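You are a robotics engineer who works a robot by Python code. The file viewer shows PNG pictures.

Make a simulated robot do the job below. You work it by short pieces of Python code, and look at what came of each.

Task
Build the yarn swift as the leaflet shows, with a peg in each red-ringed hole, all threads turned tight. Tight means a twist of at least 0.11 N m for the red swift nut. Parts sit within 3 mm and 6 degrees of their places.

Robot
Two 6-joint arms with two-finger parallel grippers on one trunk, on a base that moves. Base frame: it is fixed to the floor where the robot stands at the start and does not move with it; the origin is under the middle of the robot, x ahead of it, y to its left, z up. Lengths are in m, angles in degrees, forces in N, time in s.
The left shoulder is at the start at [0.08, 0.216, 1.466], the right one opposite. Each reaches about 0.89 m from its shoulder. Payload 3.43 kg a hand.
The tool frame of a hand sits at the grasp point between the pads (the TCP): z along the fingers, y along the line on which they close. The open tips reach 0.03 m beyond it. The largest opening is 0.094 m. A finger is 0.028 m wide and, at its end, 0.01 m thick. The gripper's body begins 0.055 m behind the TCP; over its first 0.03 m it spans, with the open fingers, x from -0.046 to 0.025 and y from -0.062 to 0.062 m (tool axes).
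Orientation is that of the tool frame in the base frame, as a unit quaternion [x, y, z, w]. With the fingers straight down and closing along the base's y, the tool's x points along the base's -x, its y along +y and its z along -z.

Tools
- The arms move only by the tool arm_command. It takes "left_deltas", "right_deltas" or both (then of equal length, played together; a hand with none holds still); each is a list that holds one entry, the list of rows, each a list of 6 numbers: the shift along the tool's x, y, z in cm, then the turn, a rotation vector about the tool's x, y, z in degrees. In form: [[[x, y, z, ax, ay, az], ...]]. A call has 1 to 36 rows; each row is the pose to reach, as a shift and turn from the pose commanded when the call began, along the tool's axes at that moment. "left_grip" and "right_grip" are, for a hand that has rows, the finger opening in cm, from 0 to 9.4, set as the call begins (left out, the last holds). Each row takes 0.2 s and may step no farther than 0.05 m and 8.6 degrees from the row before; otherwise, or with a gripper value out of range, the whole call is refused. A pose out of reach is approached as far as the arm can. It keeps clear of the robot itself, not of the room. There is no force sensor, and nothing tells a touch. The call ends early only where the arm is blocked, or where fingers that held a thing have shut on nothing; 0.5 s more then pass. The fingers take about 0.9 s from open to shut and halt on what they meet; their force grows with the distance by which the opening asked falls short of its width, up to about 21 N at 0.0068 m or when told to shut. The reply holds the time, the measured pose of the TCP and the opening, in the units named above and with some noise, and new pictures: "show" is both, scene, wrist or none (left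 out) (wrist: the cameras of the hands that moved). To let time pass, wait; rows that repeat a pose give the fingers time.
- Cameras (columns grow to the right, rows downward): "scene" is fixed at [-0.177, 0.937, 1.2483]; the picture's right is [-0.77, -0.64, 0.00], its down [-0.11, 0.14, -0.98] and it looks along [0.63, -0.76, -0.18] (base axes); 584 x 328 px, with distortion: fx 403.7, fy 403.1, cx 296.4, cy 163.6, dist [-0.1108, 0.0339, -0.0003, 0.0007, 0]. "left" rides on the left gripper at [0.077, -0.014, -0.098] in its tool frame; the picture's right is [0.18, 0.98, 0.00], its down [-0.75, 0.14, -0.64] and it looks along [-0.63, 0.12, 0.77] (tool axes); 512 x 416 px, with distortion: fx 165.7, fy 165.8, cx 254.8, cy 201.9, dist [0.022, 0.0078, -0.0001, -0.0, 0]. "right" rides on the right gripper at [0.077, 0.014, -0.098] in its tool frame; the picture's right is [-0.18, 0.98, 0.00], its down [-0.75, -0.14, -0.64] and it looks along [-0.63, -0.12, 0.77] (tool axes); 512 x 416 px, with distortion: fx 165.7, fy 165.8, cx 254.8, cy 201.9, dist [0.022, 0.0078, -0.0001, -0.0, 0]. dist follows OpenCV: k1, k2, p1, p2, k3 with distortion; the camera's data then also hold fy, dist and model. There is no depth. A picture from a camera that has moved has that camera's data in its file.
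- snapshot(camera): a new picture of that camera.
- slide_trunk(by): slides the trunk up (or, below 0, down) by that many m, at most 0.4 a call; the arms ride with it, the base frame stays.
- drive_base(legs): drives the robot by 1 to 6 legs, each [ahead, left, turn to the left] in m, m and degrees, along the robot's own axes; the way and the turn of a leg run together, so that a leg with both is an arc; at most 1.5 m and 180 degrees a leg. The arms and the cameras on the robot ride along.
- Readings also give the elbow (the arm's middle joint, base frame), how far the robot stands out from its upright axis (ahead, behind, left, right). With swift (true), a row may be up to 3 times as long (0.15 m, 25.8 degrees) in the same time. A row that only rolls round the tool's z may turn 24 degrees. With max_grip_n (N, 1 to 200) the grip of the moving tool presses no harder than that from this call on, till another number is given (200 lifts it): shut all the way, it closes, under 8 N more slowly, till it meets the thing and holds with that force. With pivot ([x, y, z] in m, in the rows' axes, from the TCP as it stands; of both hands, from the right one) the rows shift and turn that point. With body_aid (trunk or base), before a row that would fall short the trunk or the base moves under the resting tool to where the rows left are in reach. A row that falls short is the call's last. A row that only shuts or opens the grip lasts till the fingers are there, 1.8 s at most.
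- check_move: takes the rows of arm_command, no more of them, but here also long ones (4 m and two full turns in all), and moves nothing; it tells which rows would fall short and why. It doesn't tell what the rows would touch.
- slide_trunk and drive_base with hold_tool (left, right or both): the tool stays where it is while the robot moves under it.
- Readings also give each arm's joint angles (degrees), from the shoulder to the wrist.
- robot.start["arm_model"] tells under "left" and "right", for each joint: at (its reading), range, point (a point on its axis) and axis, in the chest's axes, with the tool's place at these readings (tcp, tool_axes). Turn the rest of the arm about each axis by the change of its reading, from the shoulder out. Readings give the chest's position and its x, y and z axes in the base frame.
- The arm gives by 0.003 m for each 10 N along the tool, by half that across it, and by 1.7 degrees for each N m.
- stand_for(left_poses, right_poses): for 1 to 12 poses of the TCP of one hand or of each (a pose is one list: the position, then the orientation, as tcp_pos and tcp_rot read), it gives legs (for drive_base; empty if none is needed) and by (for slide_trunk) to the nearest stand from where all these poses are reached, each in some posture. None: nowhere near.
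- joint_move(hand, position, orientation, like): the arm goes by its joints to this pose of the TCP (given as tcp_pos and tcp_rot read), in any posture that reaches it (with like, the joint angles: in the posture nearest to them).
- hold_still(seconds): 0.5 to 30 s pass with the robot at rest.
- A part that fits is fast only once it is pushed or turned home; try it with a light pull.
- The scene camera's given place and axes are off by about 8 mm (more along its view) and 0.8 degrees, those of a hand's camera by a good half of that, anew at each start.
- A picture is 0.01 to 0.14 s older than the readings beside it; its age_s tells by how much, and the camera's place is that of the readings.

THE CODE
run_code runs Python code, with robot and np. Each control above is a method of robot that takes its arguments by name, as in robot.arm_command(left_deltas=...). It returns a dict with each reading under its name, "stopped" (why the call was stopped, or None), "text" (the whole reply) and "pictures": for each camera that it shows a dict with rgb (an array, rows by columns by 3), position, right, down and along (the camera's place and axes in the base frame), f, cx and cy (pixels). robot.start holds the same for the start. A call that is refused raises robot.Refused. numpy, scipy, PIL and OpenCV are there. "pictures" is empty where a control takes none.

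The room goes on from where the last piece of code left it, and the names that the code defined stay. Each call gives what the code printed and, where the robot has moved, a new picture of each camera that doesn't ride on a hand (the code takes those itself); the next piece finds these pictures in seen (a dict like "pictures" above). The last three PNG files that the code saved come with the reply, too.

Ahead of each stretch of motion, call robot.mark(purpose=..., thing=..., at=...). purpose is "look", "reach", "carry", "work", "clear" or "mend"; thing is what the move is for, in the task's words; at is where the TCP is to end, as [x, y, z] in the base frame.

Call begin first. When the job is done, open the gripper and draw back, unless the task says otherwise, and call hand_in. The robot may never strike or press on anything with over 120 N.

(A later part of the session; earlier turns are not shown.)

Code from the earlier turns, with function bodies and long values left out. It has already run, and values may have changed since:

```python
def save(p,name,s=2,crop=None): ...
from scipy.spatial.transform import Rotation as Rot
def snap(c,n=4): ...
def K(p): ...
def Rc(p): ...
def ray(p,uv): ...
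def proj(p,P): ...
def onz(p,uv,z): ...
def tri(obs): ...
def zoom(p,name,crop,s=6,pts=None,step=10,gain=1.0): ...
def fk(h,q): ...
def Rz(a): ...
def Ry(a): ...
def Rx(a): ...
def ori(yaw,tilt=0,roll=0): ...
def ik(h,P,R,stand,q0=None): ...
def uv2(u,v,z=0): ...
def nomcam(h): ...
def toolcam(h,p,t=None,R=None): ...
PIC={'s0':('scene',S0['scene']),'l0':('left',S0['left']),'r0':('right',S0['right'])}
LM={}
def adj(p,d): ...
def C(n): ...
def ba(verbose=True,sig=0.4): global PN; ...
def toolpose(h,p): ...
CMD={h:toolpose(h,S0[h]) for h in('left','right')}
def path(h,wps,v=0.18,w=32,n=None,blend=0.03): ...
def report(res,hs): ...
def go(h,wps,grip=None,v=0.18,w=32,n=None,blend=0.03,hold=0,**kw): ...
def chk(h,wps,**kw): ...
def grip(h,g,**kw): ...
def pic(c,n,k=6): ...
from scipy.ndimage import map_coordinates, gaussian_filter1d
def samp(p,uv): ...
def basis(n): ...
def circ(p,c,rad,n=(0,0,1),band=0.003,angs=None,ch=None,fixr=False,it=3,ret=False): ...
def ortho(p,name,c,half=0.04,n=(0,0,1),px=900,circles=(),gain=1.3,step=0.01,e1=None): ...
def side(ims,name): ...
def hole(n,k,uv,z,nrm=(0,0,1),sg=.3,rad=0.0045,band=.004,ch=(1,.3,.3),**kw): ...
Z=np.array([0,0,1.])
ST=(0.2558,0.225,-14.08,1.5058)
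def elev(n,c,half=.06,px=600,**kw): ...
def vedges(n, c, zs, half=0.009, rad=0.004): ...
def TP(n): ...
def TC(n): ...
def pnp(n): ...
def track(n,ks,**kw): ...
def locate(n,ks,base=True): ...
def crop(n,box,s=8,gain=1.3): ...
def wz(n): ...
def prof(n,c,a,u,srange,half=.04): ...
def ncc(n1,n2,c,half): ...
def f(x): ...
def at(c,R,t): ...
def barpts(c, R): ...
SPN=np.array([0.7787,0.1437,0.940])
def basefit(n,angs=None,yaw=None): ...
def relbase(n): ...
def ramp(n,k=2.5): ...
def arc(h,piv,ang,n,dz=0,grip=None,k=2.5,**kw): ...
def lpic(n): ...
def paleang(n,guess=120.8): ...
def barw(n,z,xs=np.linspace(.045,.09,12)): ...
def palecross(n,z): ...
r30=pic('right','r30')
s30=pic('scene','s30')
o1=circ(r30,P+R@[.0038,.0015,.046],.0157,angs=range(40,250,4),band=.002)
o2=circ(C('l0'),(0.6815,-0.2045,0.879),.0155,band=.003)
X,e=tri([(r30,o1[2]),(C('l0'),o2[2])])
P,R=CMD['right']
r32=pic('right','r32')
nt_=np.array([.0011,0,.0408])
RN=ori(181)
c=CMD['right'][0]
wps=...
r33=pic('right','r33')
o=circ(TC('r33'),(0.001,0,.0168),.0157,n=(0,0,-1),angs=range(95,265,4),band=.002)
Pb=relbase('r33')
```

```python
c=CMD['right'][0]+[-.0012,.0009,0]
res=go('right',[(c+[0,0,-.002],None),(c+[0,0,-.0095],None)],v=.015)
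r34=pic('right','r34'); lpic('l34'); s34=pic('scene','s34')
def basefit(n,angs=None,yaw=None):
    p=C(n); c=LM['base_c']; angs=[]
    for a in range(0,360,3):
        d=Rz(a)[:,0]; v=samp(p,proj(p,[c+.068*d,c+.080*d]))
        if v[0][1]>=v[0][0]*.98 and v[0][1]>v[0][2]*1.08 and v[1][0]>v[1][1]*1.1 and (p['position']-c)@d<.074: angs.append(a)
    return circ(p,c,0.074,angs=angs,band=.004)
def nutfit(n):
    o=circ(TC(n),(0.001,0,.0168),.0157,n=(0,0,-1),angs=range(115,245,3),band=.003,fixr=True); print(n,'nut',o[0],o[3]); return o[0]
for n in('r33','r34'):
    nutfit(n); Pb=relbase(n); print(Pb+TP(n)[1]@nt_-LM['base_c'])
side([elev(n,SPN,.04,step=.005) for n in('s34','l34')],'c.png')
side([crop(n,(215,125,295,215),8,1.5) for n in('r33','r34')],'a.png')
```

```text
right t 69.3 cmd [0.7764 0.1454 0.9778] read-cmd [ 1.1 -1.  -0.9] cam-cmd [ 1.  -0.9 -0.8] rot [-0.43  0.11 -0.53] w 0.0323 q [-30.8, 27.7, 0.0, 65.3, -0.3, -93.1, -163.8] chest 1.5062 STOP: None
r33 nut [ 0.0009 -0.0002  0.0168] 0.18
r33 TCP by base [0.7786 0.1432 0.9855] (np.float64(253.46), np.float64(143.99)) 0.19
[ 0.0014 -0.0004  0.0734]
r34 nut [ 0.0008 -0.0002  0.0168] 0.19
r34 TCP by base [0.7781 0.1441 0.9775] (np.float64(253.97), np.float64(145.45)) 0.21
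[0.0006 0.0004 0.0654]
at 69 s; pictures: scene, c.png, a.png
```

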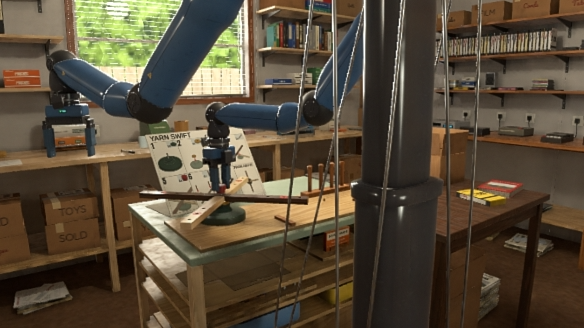

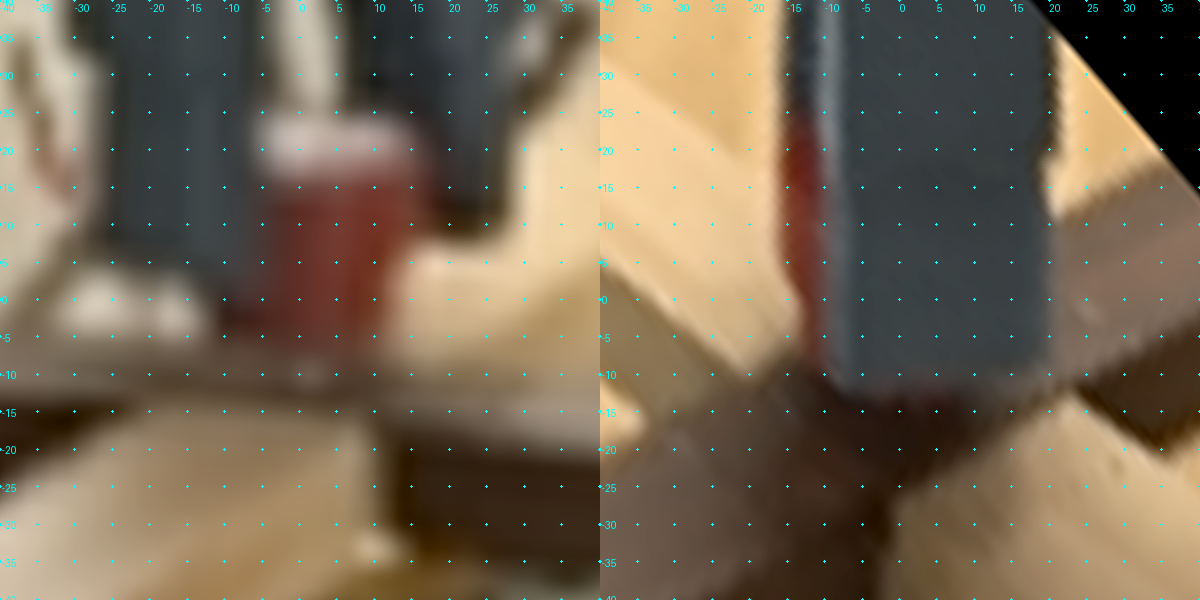

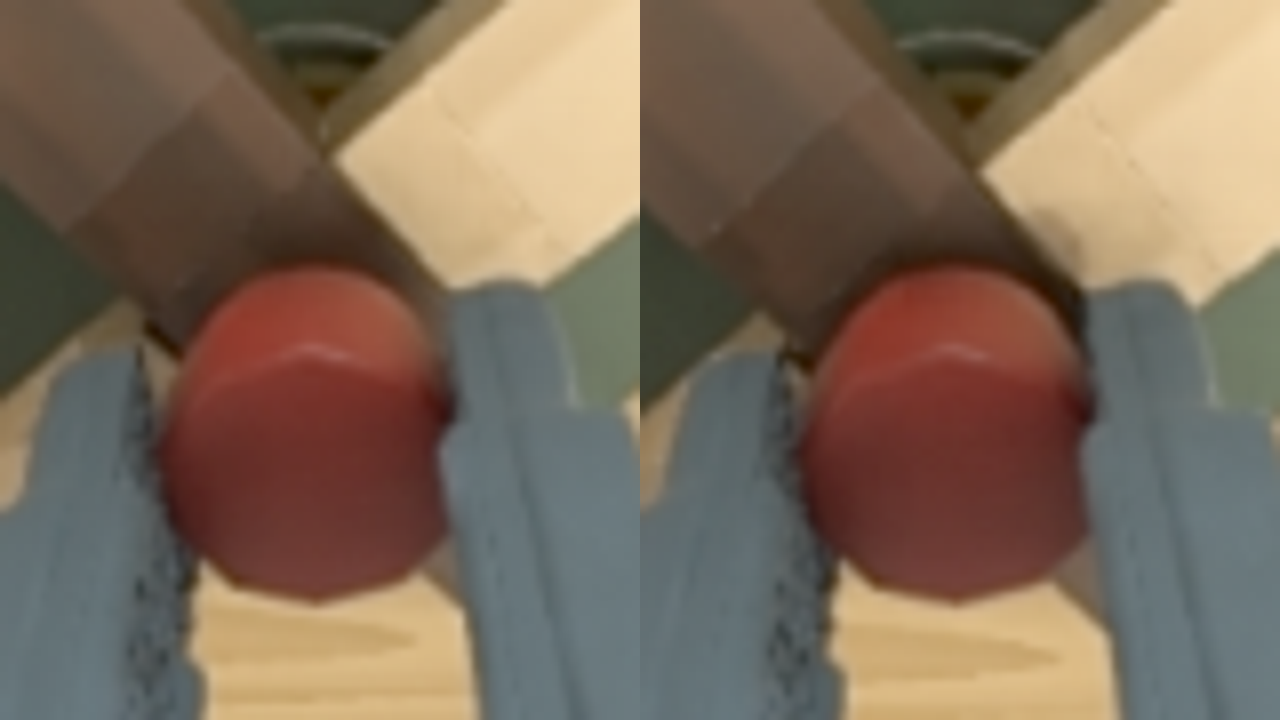

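```python
robot.mark(purpose='work',thing='red swift nut',at=[0.779,0.144,0.970])
def twist(h,piv,ang,n,dz=0,k=2.5,grip=None,check=False,**kw):
    P0,R0=CMD[h]; c=P0+R0@np.array(piv)
    rows=[[0,0,round(float(-dz*f*100),4),0,0,round(float(-ang*f),3)] for f in ramp(n,k)]
    a={h+'_deltas':[rows],'pivot':[float(x) for x in piv]}
    if check: print(robot.check_move(**a)['text']); return
    if grip is not None: a[h+'_grip']=grip
    res=robot.arm_command(**a,**kw); R=Rz(ang)@R0; CMD[h]=(c-R@np.array(piv)+[0,0,dz],R); report(res,[h]); return res
res=go('right',[(CMD['right'][0]+[0,0,-.001],None)],n=1)
try:
    res=twist('right',(.0018,0,0),-170,14,dz=-.001)
except robot.Refused as e:
    print(e); res=twist('right',(.0018,0,0),-170,22,dz=-.001)
r35=pic('right','r35'); lpic('l35'); s35=pic('scene','s35')
nutfit('r35'); Pb=relbase('r35'); print(Pb+TP('r35')[1]@nt_-LM['base_c'],paleang('l35'))
side([elev(n,SPN,.04,step=.005) for n in('s35','l35')],'c.png')
side([crop(n,(215,125,295,215),8,1.5) for n in('r34','r35')],'a.png')
side([crop(n,(30,110,130,200),6) for n in('l34','l35')],'b.png')
```

```text
right t 69.8 cmd [0.7764 0.1454 0.9768] read-cmd [ 0.2 -2.4 -1.4] cam-cmd [ 1. -2. -1.] rot [-0.3  -0.01 -0.5 ] w 0.0323 q [-30.8, 27.7, 0.0, 65.0, -0.3, -92.8, -163.8] chest 1.5062 STOP: None
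right t 73.0 cmd [0.78   0.1458 0.9758] read-cmd [-0.6 -2.1 -1.6] cam-cmd [-1.1 -1.4 -0. ] rot [-0.24  0.01 -0.64] w 0.0323 q [-30.7, 28.0, 0.0, 64.2, -0.3, -92.3, 6.2] chest 1.5062 STOP: None
r35 nut [ 0.0012 -0.0005  0.0168] 0.23
r35 TCP by base [0.7792 0.1441 0.9744] (np.float64(253.87), np.float64(146.26)) 0.11
[120.87, 120.91, 120.77]
[-0.0003  0.0003  0.0624] 120.81023521122334
at 73 s; pictures: scene, c.png, a.png, b.png
```

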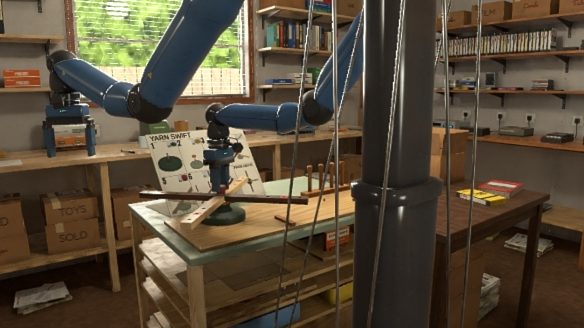

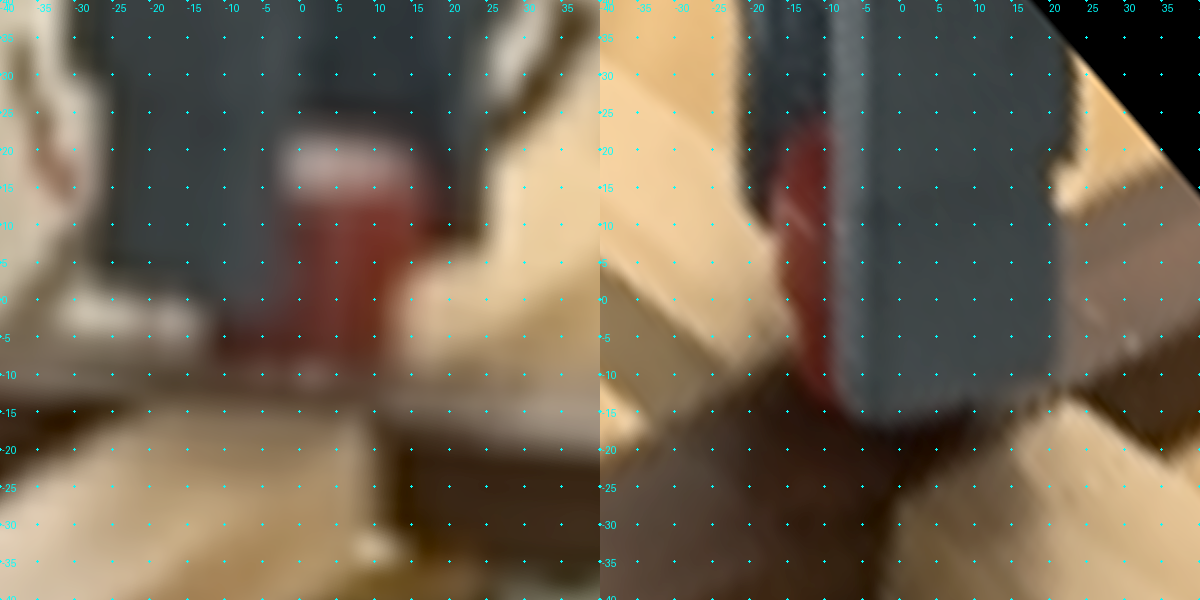

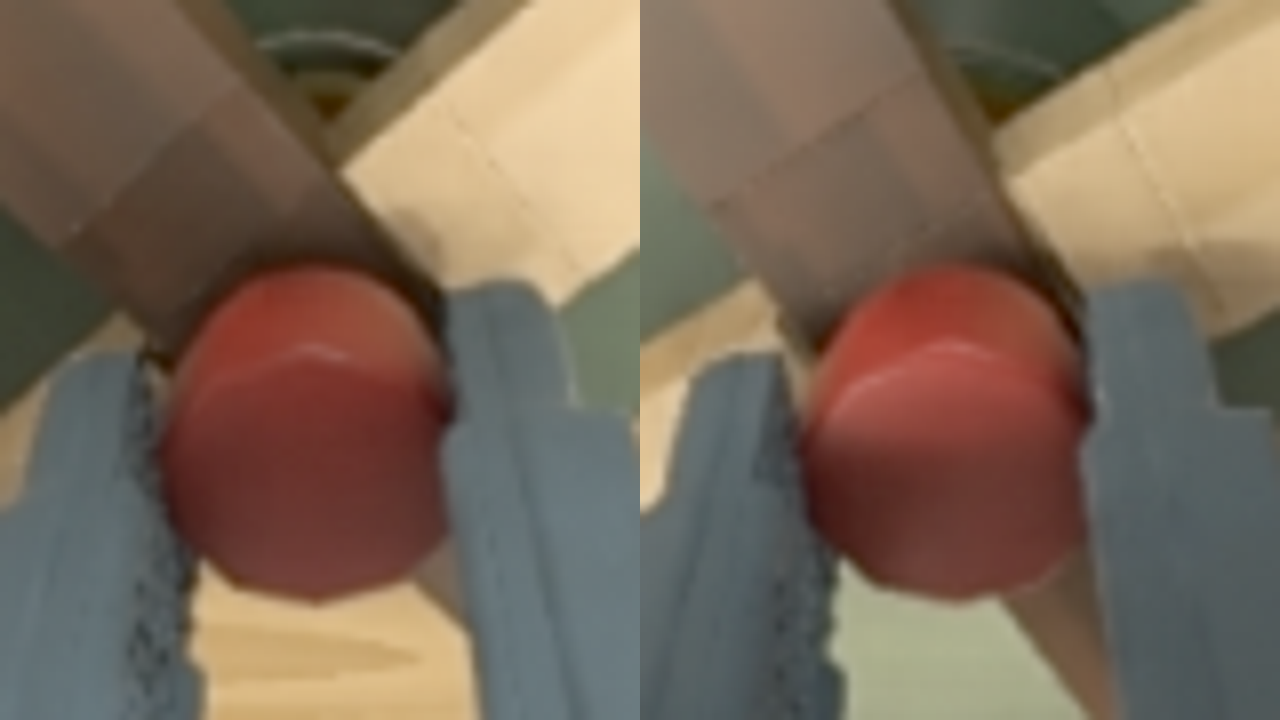

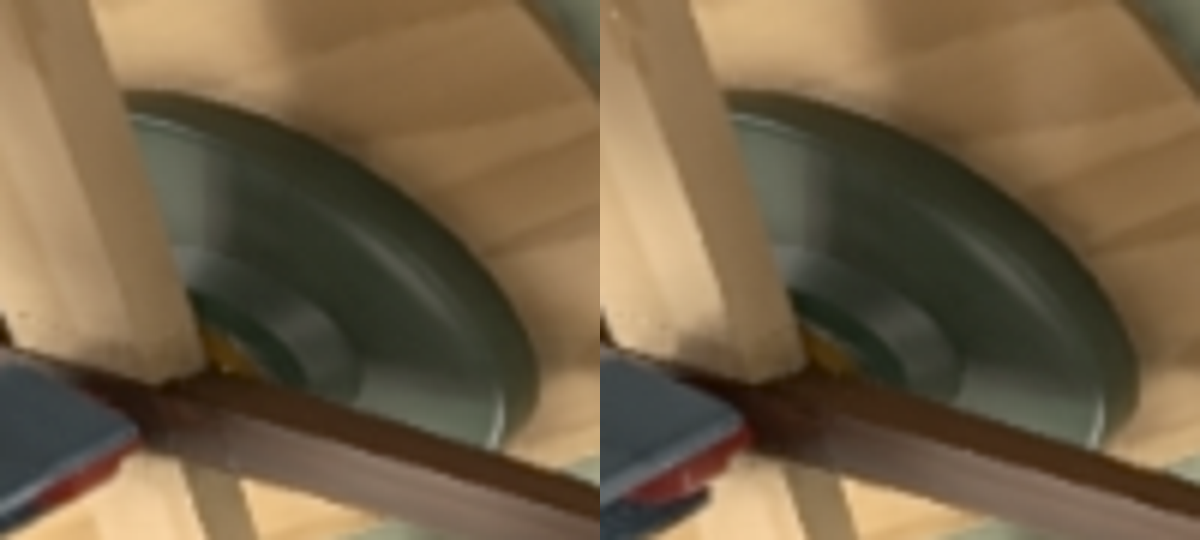

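```python
res=go('right',[(CMD['right'][0]+[0,0,-.003],None)],n=2)
r36=pic('right','r36'); lpic('l36'); s36=pic('scene','s36')
nutfit('r36'); Pb=relbase('r36'); print(Pb+TP('r36')[1]@nt_-LM['base_c'])
side([elev(n,SPN,.04,step=.005,px=450) for n in('s34','s35','s36')],'c.png')
side([elev(n,SPN,.04,step=.005,px=450) for n in('l34','l35','l36')],'b.png')
side([crop(n,(215,125,295,215),8,1.5) for n in('r35','r36')],'a.png')
```

```text
right t 73.7 cmd [0.78   0.1458 0.9728] read-cmd [-0.6 -2.1  1.4] cam-cmd [-1.1 -1.5  2.9] rot [-0.22 -0.01 -0.71] w 0.0323 q [-30.7, 28.3, 0.0, 63.6, -0.3, -92.0, 6.2] chest 1.5065 STOP: None
r36 nut [ 0.0011 -0.0002  0.0168] 0.26
r36 TCP by base [0.7791 0.1441 0.9744] (np.float64(253.88), np.float64(146.31)) 0.1
[-0.0004  0.0003  0.0623]
at 74 s; pictures: scene, c.png, b.png, a.png
```

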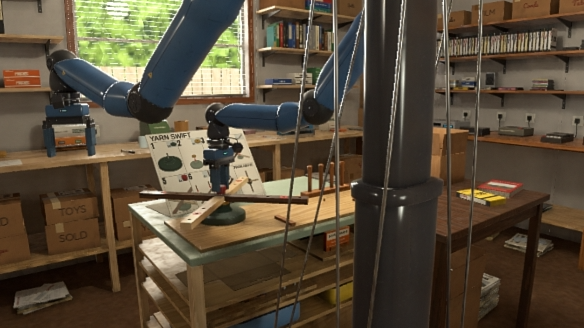

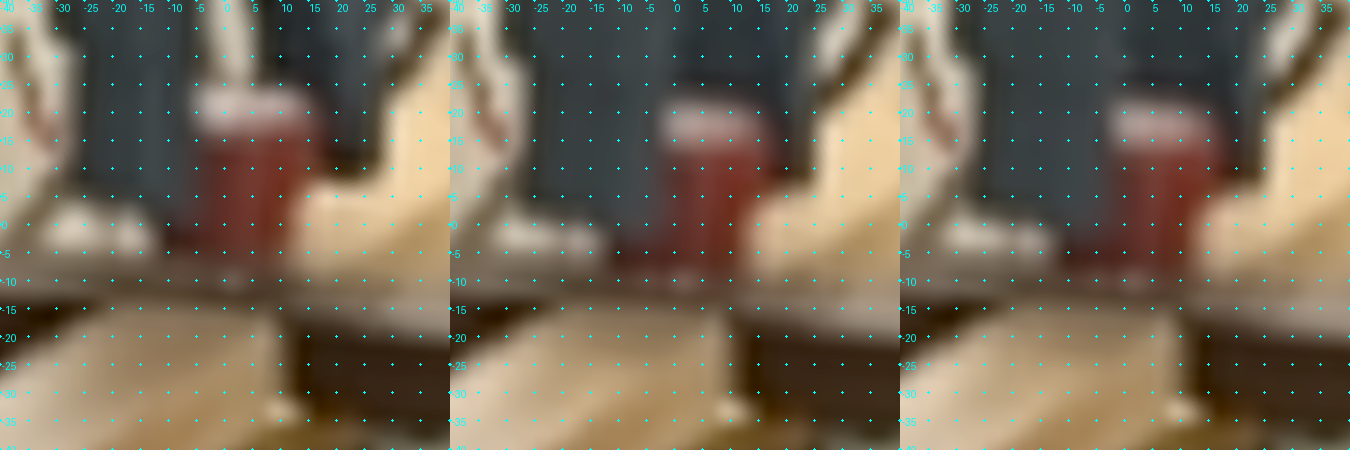

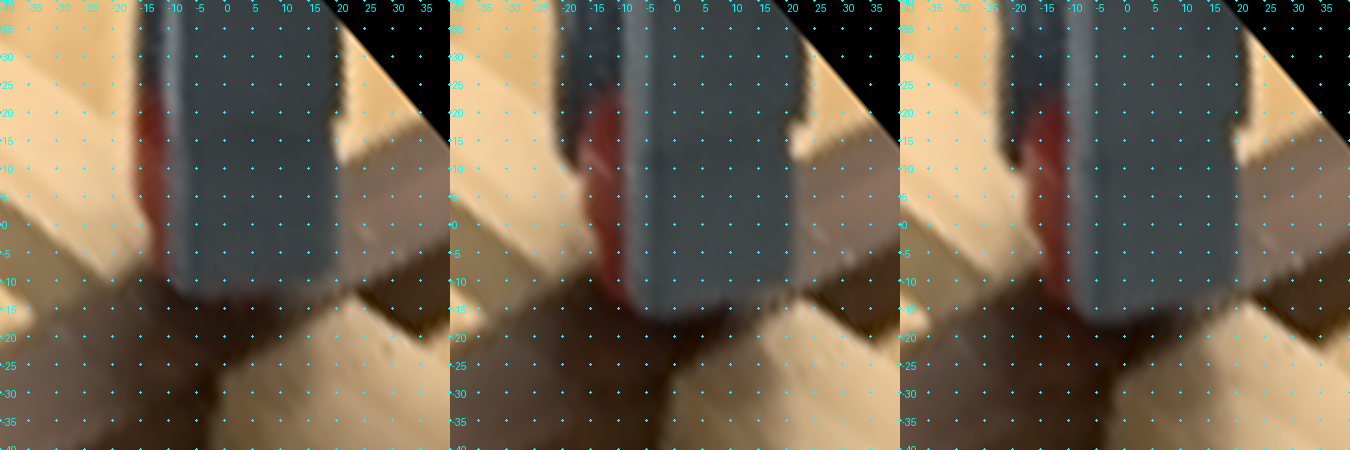

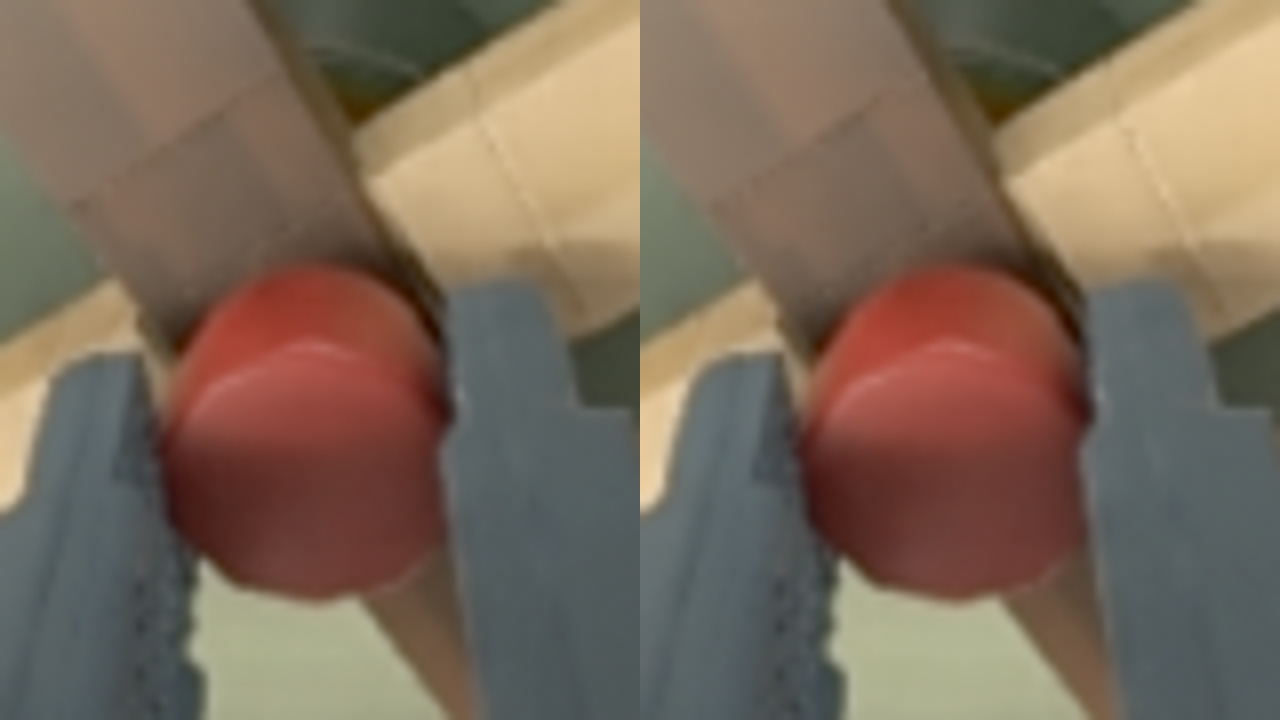

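```python
RL=ori(-104,45); dl=Rz(76)[:,0]; tipc=(.0135,0,.0305)
cL=np.r_[SPN[:2],0.8735]+0.062*dl
PL=at(cL,RL,tipc)[0]; print(PL,ik('left',PL,RL,ST,[0,40,0,30,60,-60,-60]))
wps=[(PL+0.10*dl+[0,0,.10],ori(-99,41)),(PL+0.015*dl+[0,0,.02],RL)]
chk('left',wps,v=.18,w=34)
rows,_=path('left',wps,v=.18,w=34); q=[26.6,34.9,0,78.9,0,-113.8,-56.6]; P0,R0=CMD['left']
for rw in rows:
    q,e,el=ik('left',P0+R0@np.array(rw[:3])/100,R0@Rot.from_rotvec(np.radians(rw[3:])).as_matrix(),ST,q); print(q,e,el)
```

```text
[0.7966 0.2155 0.9046] (array([   7.,   20.,    0.,   53.,   45.,  -83., -107.]), 0.0, array([0.54, 0.39, 1.18]))
16 every row is in reach
[  26.   34.    0.   80.    2. -114.  -58.] 0.0 [0.61 0.46 1.22]
[  26.   31.    0.   82.    5. -113.  -60.] 0.0 [0.6  0.46 1.22]
[  26.   29.    0.   84.    9. -113.  -63.] 0.0 [0.59 0.46 1.21]
[  25.   27.    0.   86.   13. -112.  -65.] 0.0 [0.58 0.45 1.2 ]
[  25.   24.    0.   87.   18. -111.  -69.] 0.0 [0.57 0.45 1.19]
[  24.   22.    0.   87.   21. -110.  -72.] 0.0 [0.56 0.44 1.19]
[  23.   21.    0.   87.   25. -108.  -76.] 0.0 [0.55 0.44 1.18]
[  22.   19.    0.   86.   29. -107.  -80.] 0.0 [0.54 0.44 1.18]
[  21.   18.    0.   85.   32. -106.  -84.] 0.0 [0.53 0.43 1.17]
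[  20.   17.    0.   83.   36. -104.  -88.] 0.0 [0.53 0.43 1.17]
[  19.   17.    0.   80.   39. -103.  -93.] 0.0 [0.52 0.43 1.17]
[  17.   16.    0.   77.   41. -101.  -97.] 0.0 [0.52 0.42 1.17]
[ 14.  16.   0.  73.  42. -97. -99.] 0.0 [0.52 0.42 1.17]
[  12.   17.    0.   67.   43.  -93. -101.] 0.0 [0.53 0.41 1.17]
[  10.   18.    0.   62.   44.  -89. -103.] 0.0 [0.53 0.4  1.17]
[   8.   18.    0.   59.   44.  -87. -105.] 0.0 [0.53 0.4  1.17]
at 74 s; pictures: scene
```

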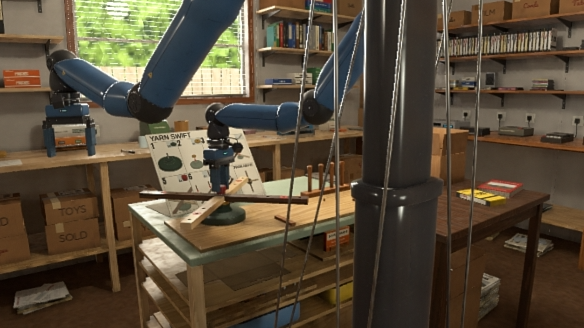

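```python
robot.mark(purpose='reach',thing='green base',at=list(PL))
res=go('left',wps,v=.2,w=36,grip=1.5)
l37=pic('left','l37'); r37=pic('right','r37'); s37=pic('scene','s37')
ring=[LM['base_c']+.074*Rz(a)[:,0] for a in range(0,360,10)]
zoom(l37,'a.png',(100,100,420,280),4,step=20,pts=proj(l37,ring+[cL]))
zoom(r37,'b.png',(130,40,450,260),4,step=20,pts=proj(r37,[cL]))
zoom(s37,'c.png',(110,110,290,250),7,pts=proj(s37,[cL]),gain=1.4)
```

```text
left t 77.7 cmd [0.8002 0.2301 0.9246] read-cmd [ 0.6  0.6 -2.1] cam-cmd [-0.1 -0.1 -0.5] rot [ 0.1   0.02 -0.04] w 0.0155 q [8.7, 19.1, 0.0, 57.9, 44.5, -86.9, -105.1] chest 1.5064 STOP: None
at 78 s; pictures: scene, a.png, b.png, c.png
```

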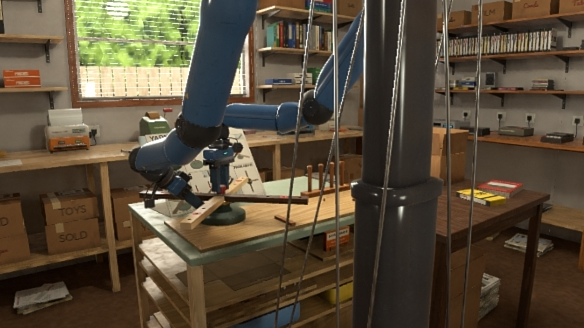

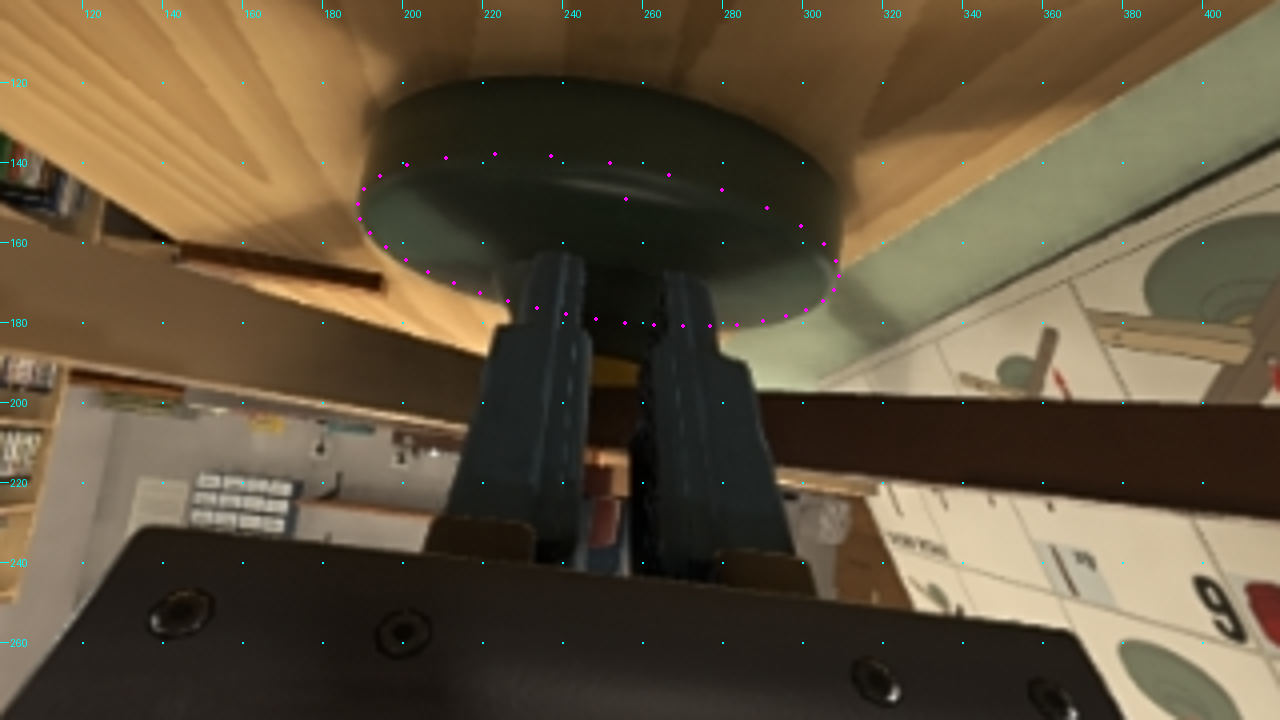

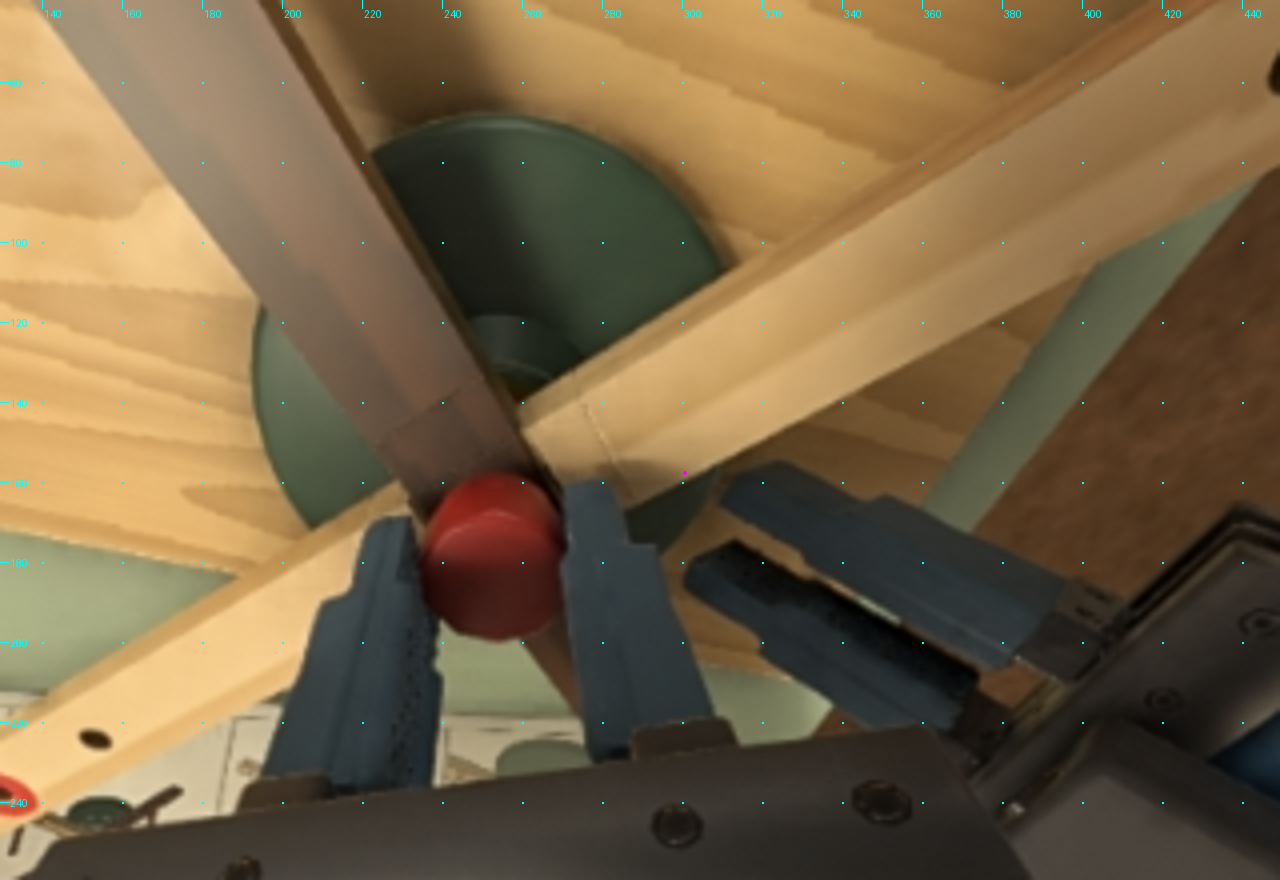

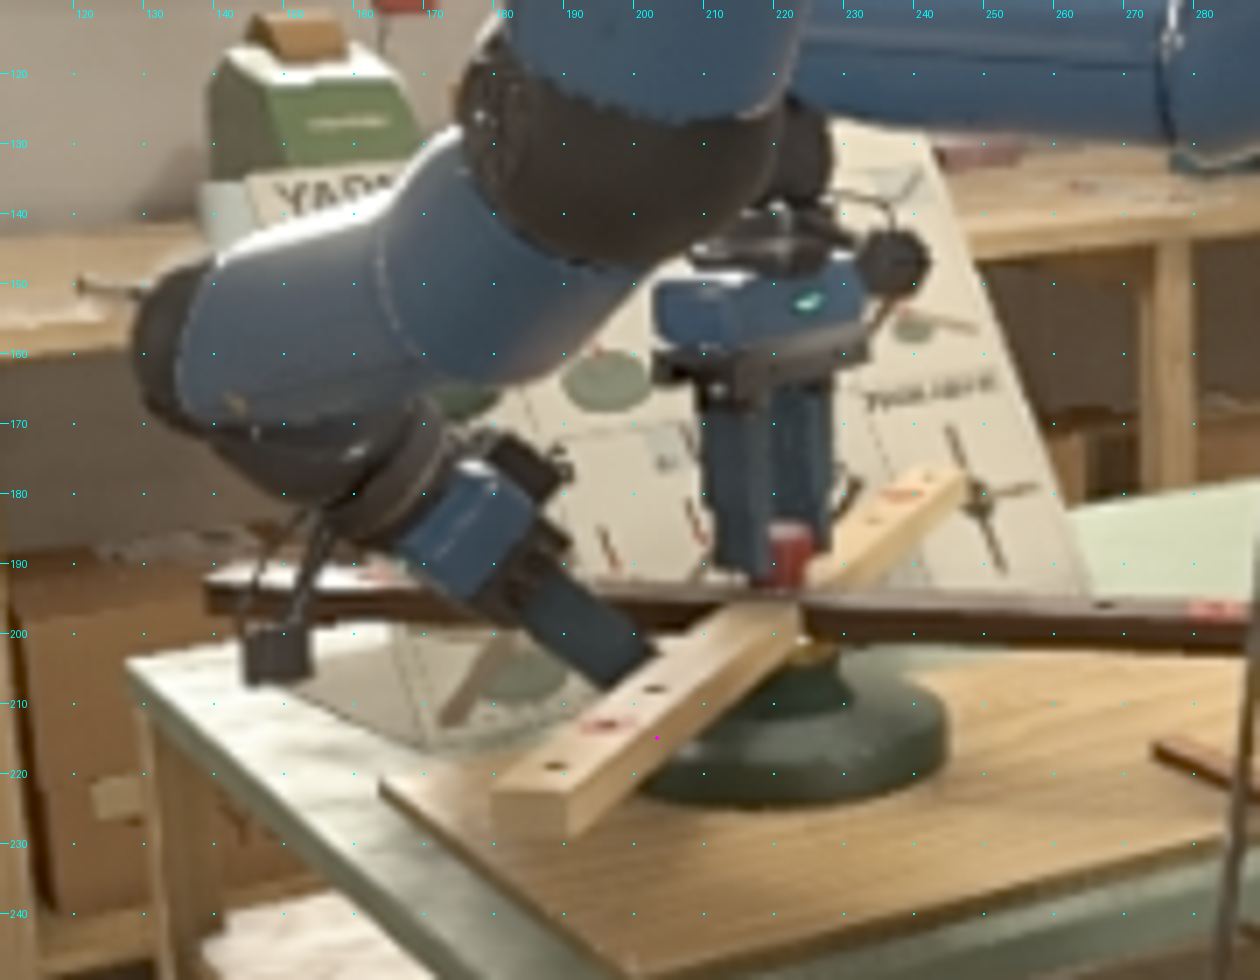

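```python
robot.mark(purpose='work',thing='green base',at=list(PL))
res=go('left',[(PL+[0,0,.006],None),(PL+[0,0,-.003],None)],v=.035,blend=.004)
l38=pic('left','l38'); r38=pic('right','r38'); s38=pic('scene','s38')
relbase('r38')
side([elev(n,SPN,.035,step=.005,px=600,gain=1.8) for n in('l37','l38')],'a.png')
zoom(s38,'c.png',(110,110,290,250),7,gain=1.4)
```

```text
left t 79.4 cmd [0.7966 0.2155 0.9016] read-cmd [ 0.3 -0.7  3.9] cam-cmd [ 0.5 -0.   4.4] rot [-0.29  0.07 -0.12] w 0.0155 q [6.9, 20.6, 0.0, 52.0, 45.4, -82.7, -107.1] chest 1.5072 STOP: None
r38 TCP by base [0.7812 0.1419 0.969 ] (np.float64(255.6), np.float64(146.23)) 0.14
at 79 s; pictures: scene, a.png, c.png
```

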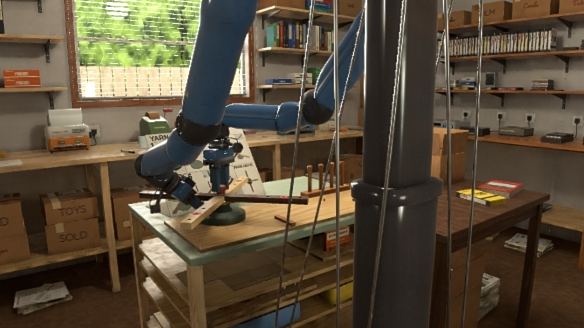

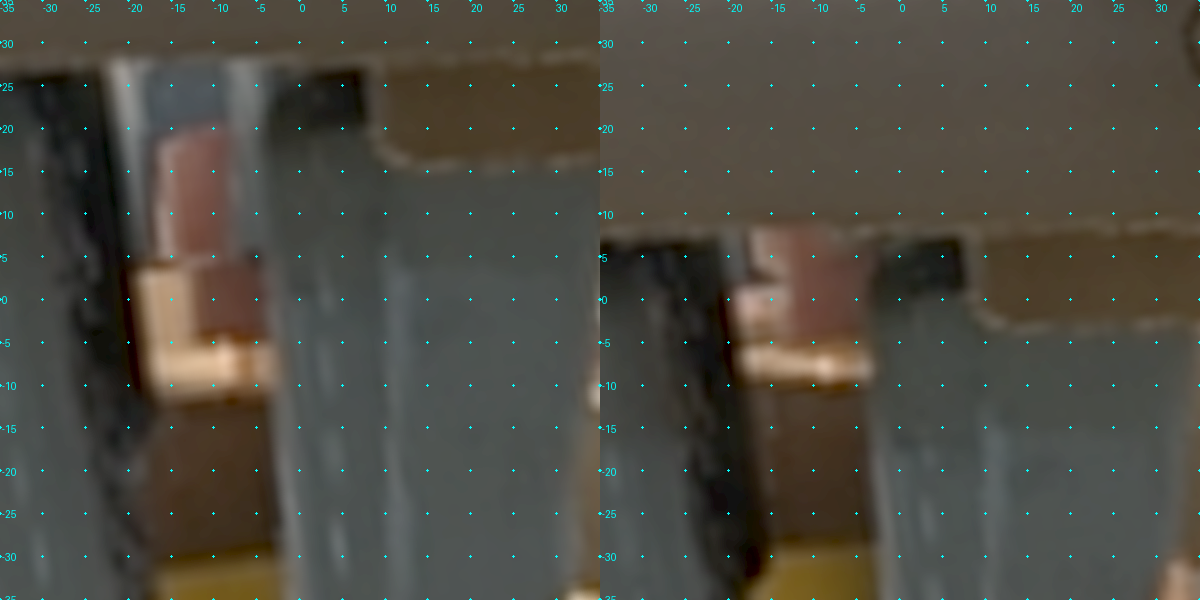

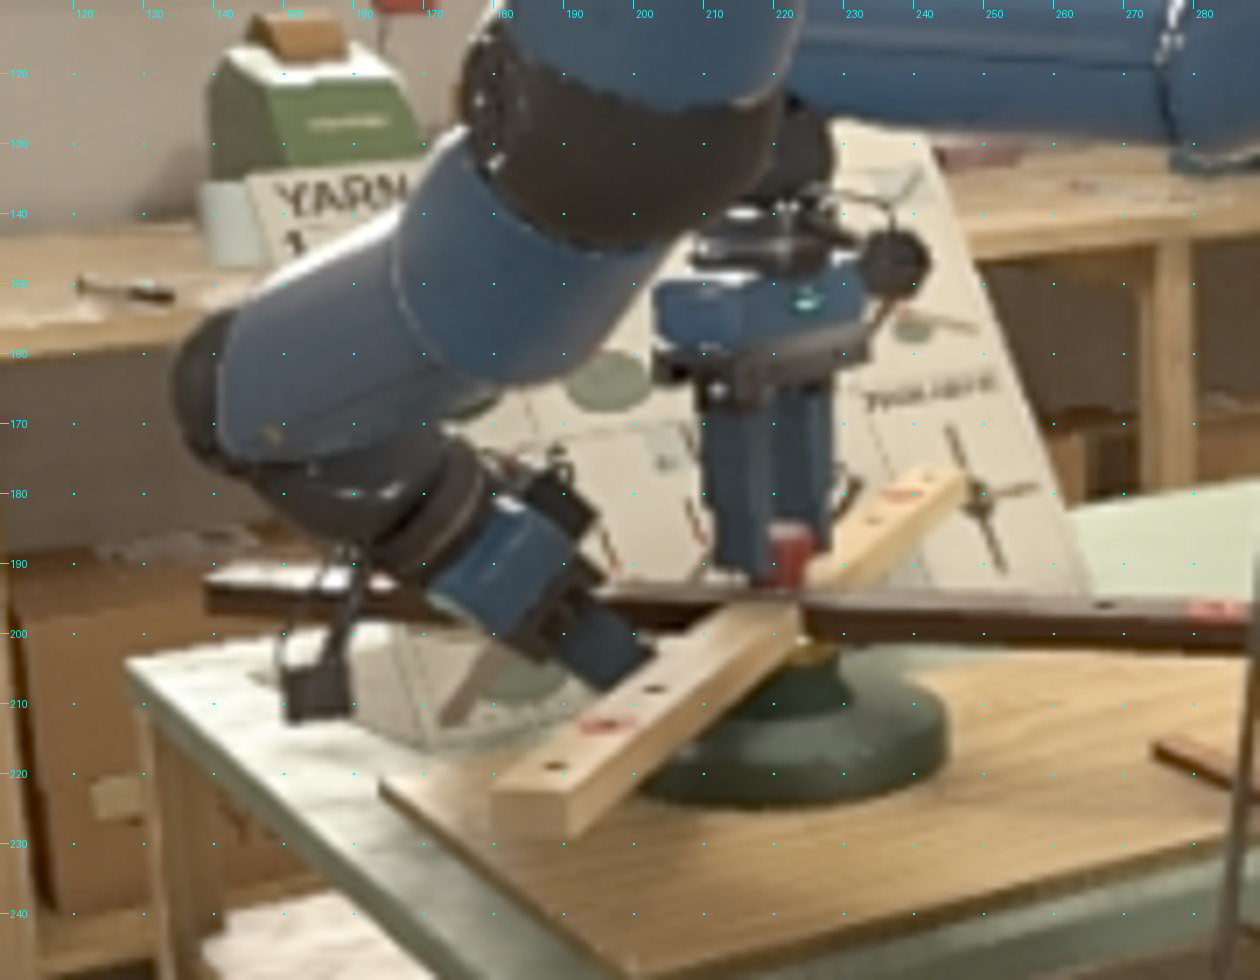

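```python
robot.mark(purpose='work',thing='red swift nut',at=[0.779,0.144,0.970])
twist('right',(.0016,0,0),-158,11,dz=-.0003,check=True)
res=twist('right',(.0016,0,0),-158,11,dz=-.0003,max_grip_n=12)
def lpic(n,ref='l38'):
    pic('left',n); PIC[n][1].update({k:PIC[ref][1][k] for k in('position','right','down','along')}); return C(n)
r39=pic('right','r39'); lpic('l39'); s39=pic('scene','s39')
nutfit('r39'); relbase('r39')
side([elev(n,SPN,.025,step=.005,px=600,gain=1.8) for n in('l38','l39')],'a.png')
side([crop(n,(215,125,295,215),8,1.5) for n in('r38','r39')],'b.png')
zoom(s39,'c.png',(130,150,320,250),7,pts=proj(s39,barpts(np.r_[SPN[:2],.92],ori(30.85))))
```

```text
every row is in reach
right t 82.0 cmd [0.7771 0.1446 0.9725] read-cmd [ 0.5 -3.   0.8] cam-cmd [-0.3 -2.9  0.7] rot [ 0.03 -0.31 -0.63] w 0.0325 q [-30.6, 27.6, 0.0, 64.7, -0.1, -92.0, 164.1] chest 1.5059 STOP: None
r39 nut [ 0.0004 -0.0005  0.0168] 0.2
r39 TCP by base [0.7777 0.1426 0.9741] (np.float64(253.62), np.float64(146.62)) 0.14
at 82 s; pictures: scene, a.png, b.png, c.png
```

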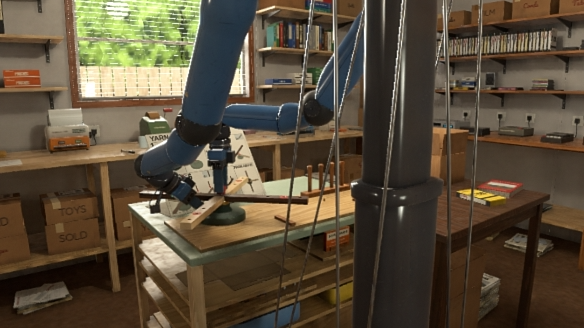

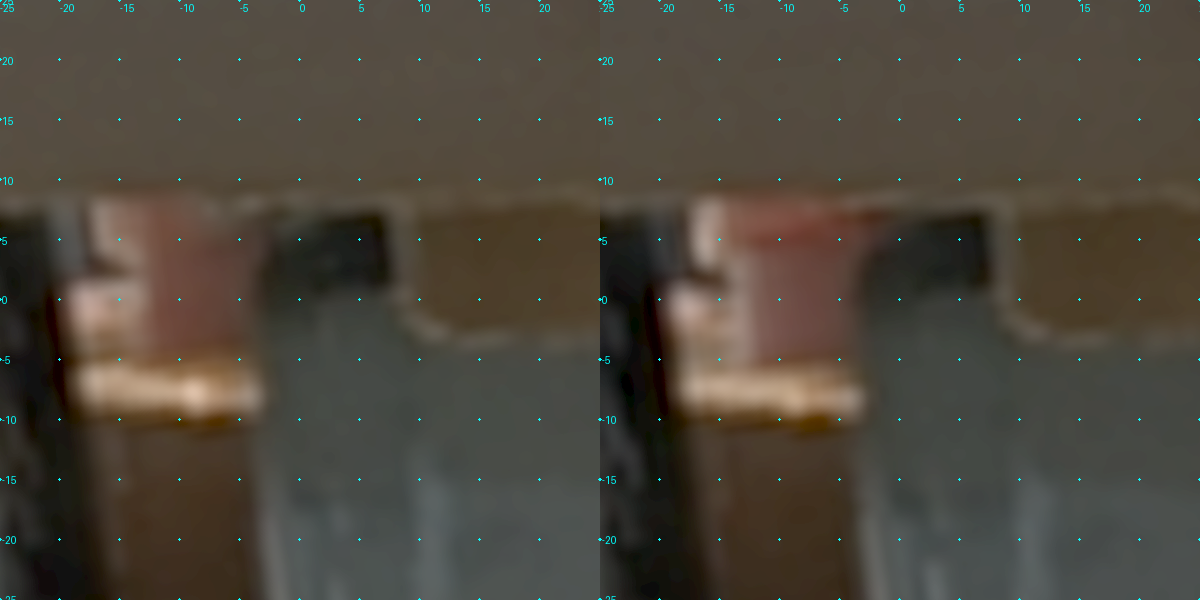

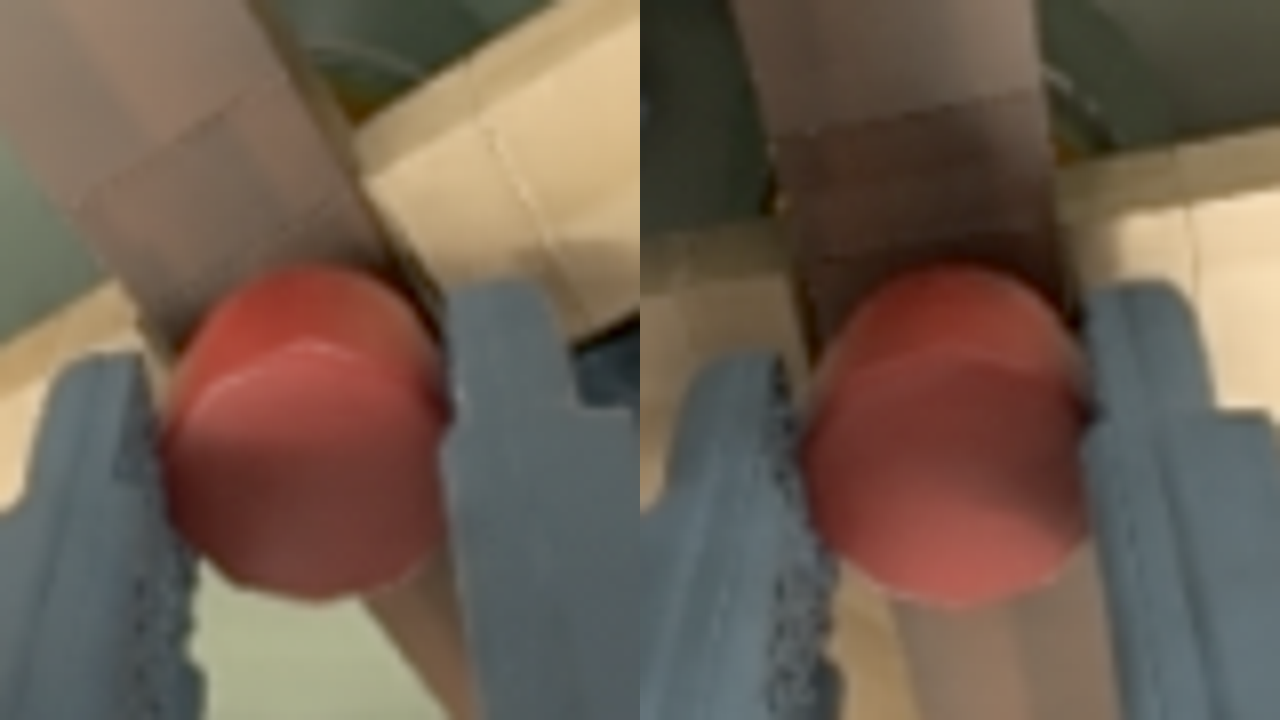

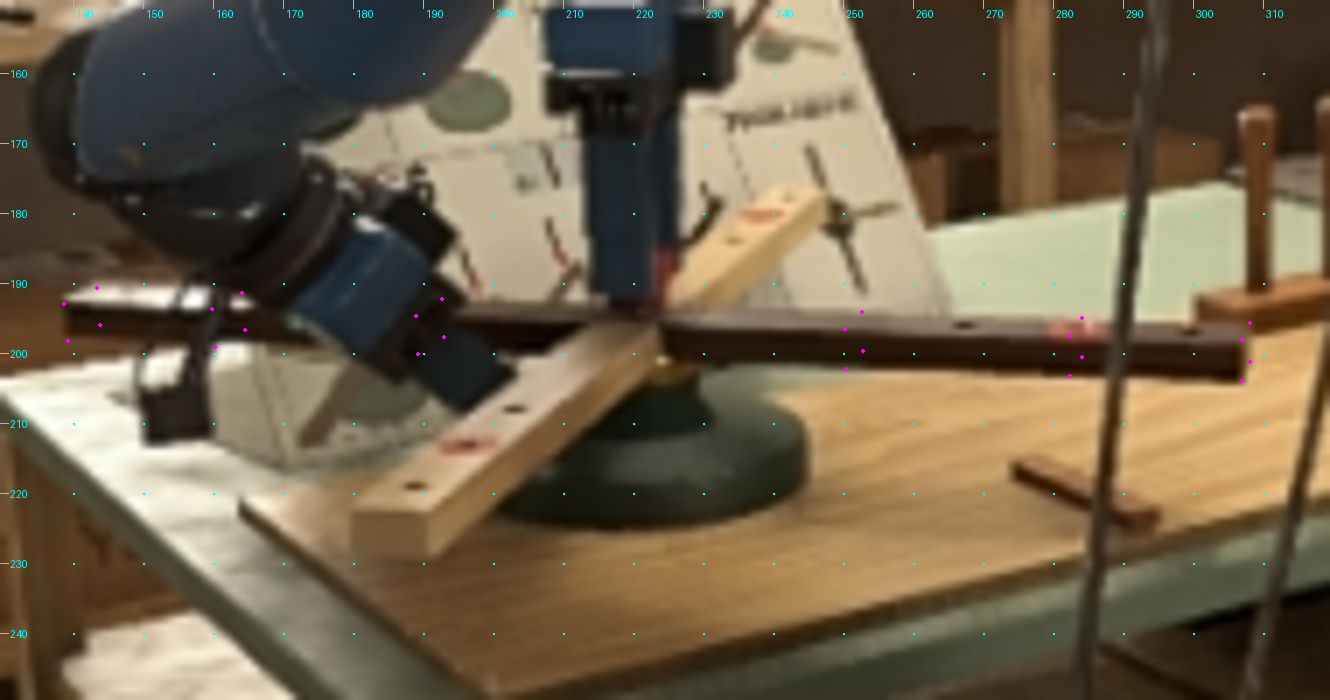

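```python
def gap(n):
    p=C(n); e=np.cross(Z,p['position']-SPN); e/=np.linalg.norm(e); zs=np.linspace(-.035,.003,381)
    v=np.mean([samp(p,proj(p,SPN+x*e+zs[:,None]*Z)) for x in np.linspace(-.0105,-.005,10)],0)
    g=gaussian_filter1d(v[:,1],4,order=1); m=(zs>-.014)
    lo=zs[np.argmax(g*m)]; hi=zs[np.argmin(g*m)]; yb=gaussian_filter1d(v[:,1]-v[:,2],5,order=1); w=zs[np.argmin(yb*(zs<-.02))]
    print(n,'washer/bar',round(w*1e3,1),'bar top',round(lo*1e3,1),'nut bottom',round(hi*1e3,1),'gap',round((hi-lo)*1e3,1),'light',round(float(np.sum(np.maximum(v[m,1]-v[-30:,1].mean(),0))*.1),0))
gap('l38');gap('l39')
AX=np.array([0.7784,0.1452]); PIV=np.array([.0006,0,0])
def unwind(ang,dz=0):
    P0,R0=CMD['right']; c=P0+R0@PIV; d=R0.T@np.r_[AX-c[:2],dz]*100; n=int(np.ceil(abs(ang)/23.5+1))
    rows=[[*[round(float(x*f),4) for x in d],0,0,round(float(-ang*f),3)] for f in ramp(n,2)]
    res=robot.arm_command(right_deltas=[rows],pivot=[float(x) for x in PIV]); R=Rz(ang)@R0; CMD['right']=(np.r_[AX,c[2]+dz]-R@PIV,R); report(res,['right'])
res=grip('right',4.2)
r40=pic('right','r40'); lpic('l40'); gap('l40'); nutfit('r40')
unwind(330,dz=.001)
r41=pic('right','r41'); lpic('l41'); gap('l41'); nutfit('r41')
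res=grip('right',0)
r42=pic('right','r42'); nutfit('r42')
res=twist('right',PIV,-332,19,dz=-.0018)
r43=pic('right','r43'); lpic('l43'); s43=pic('scene','s43'); gap('l43'); nutfit('r43')
side([elev(n,SPN,.025,step=.005,px=600,gain=1.8) for n in('l41','l43')],'a.png')
def nuts(ns,name='b.png',z=.0165): side([ortho(TC(n),None,(0,0,z),half=.026,n=(0,0,-1),px=1350//len(ns),step=1,gain=1.6) for n in ns],name)
nuts(['r40','r41','r42','r43'])
zoom(s43,'c.png',(130,150,320,250),7,pts=proj(s43,barpts(np.r_[SPN[:2],.92],ori(30.85))))
```

```text
l38 washer/bar -29.2 bar top -9.0 nut bottom -6.8 gap 2.2 light 215.0
l39 washer/bar -29.2 bar top -9.2 nut bottom -6.0 gap 3.2 light 192.0
right t 83.5 cmd [0.7771 0.1446 0.9725] read-cmd [ 0.9 -2.5  0.7] cam-cmd [ 0.1 -2.8  0.4] rot [-0.07 -0.48 -0.09] w 0.0423 q [-30.6, 27.7, 0.0, 64.5, -0.1, -91.8, 163.7] chest 1.5059 STOP: None
l40 washer/bar -29.4 bar top -9.2 nut bottom -5.8 gap 3.4 light 277.0
r40 nut [-0.0001  0.0007  0.0168] 0.19
right t 87.3 cmd [0.7778 0.1452 0.9735] read-cmd [-0.8 -0.4  0.8] cam-cmd [ 0.1 -0.5  2.2] rot [-0.   -0.41 -0.03] w 0.0423 q [-30.7, 27.9, 0.0, 64.2, -0.1, -92.0, -166.3] chest 1.5059 STOP: None
l41 washer/bar -29.2 bar top -9.2 nut bottom -5.8 gap 3.4 light 273.0
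r41 nut [0.0009 0.001  0.0168] 0.15
right t 88.5 cmd [0.7778 0.1452 0.9735] read-cmd [ 0.6 -1.8 -1.2] cam-cmd [ 0.  -1.7  0.9] rot [-0.31  0.04 -0.07] w 0.0325 q [-30.7, 28.2, 0.0, 63.7, -0.3, -92.1, -166.3] chest 1.5059 STOP: None
r42 nut [ 0.0006 -0.0002  0.0168] 0.25
right t 92.7 cmd [0.7779 0.1449 0.9717] read-cmd [-0.7 -1.8  0.7] cam-cmd [ 0.  -1.3  0.7] rot [ 0.01 -0.09 -0.49] w 0.0325 q [-30.5, 28.1, 0.0, 63.7, 0.0, -91.7, 165.8] chest 1.5056 STOP: None
l43 washer/bar -29.3 bar top -9.2 nut bottom -7.2 gap 2.0 light 41.0
r43 nut [-0.      0.0002  0.0168] 0.3
at 93 s; pictures: scene, a.png, b.png, c.png
```

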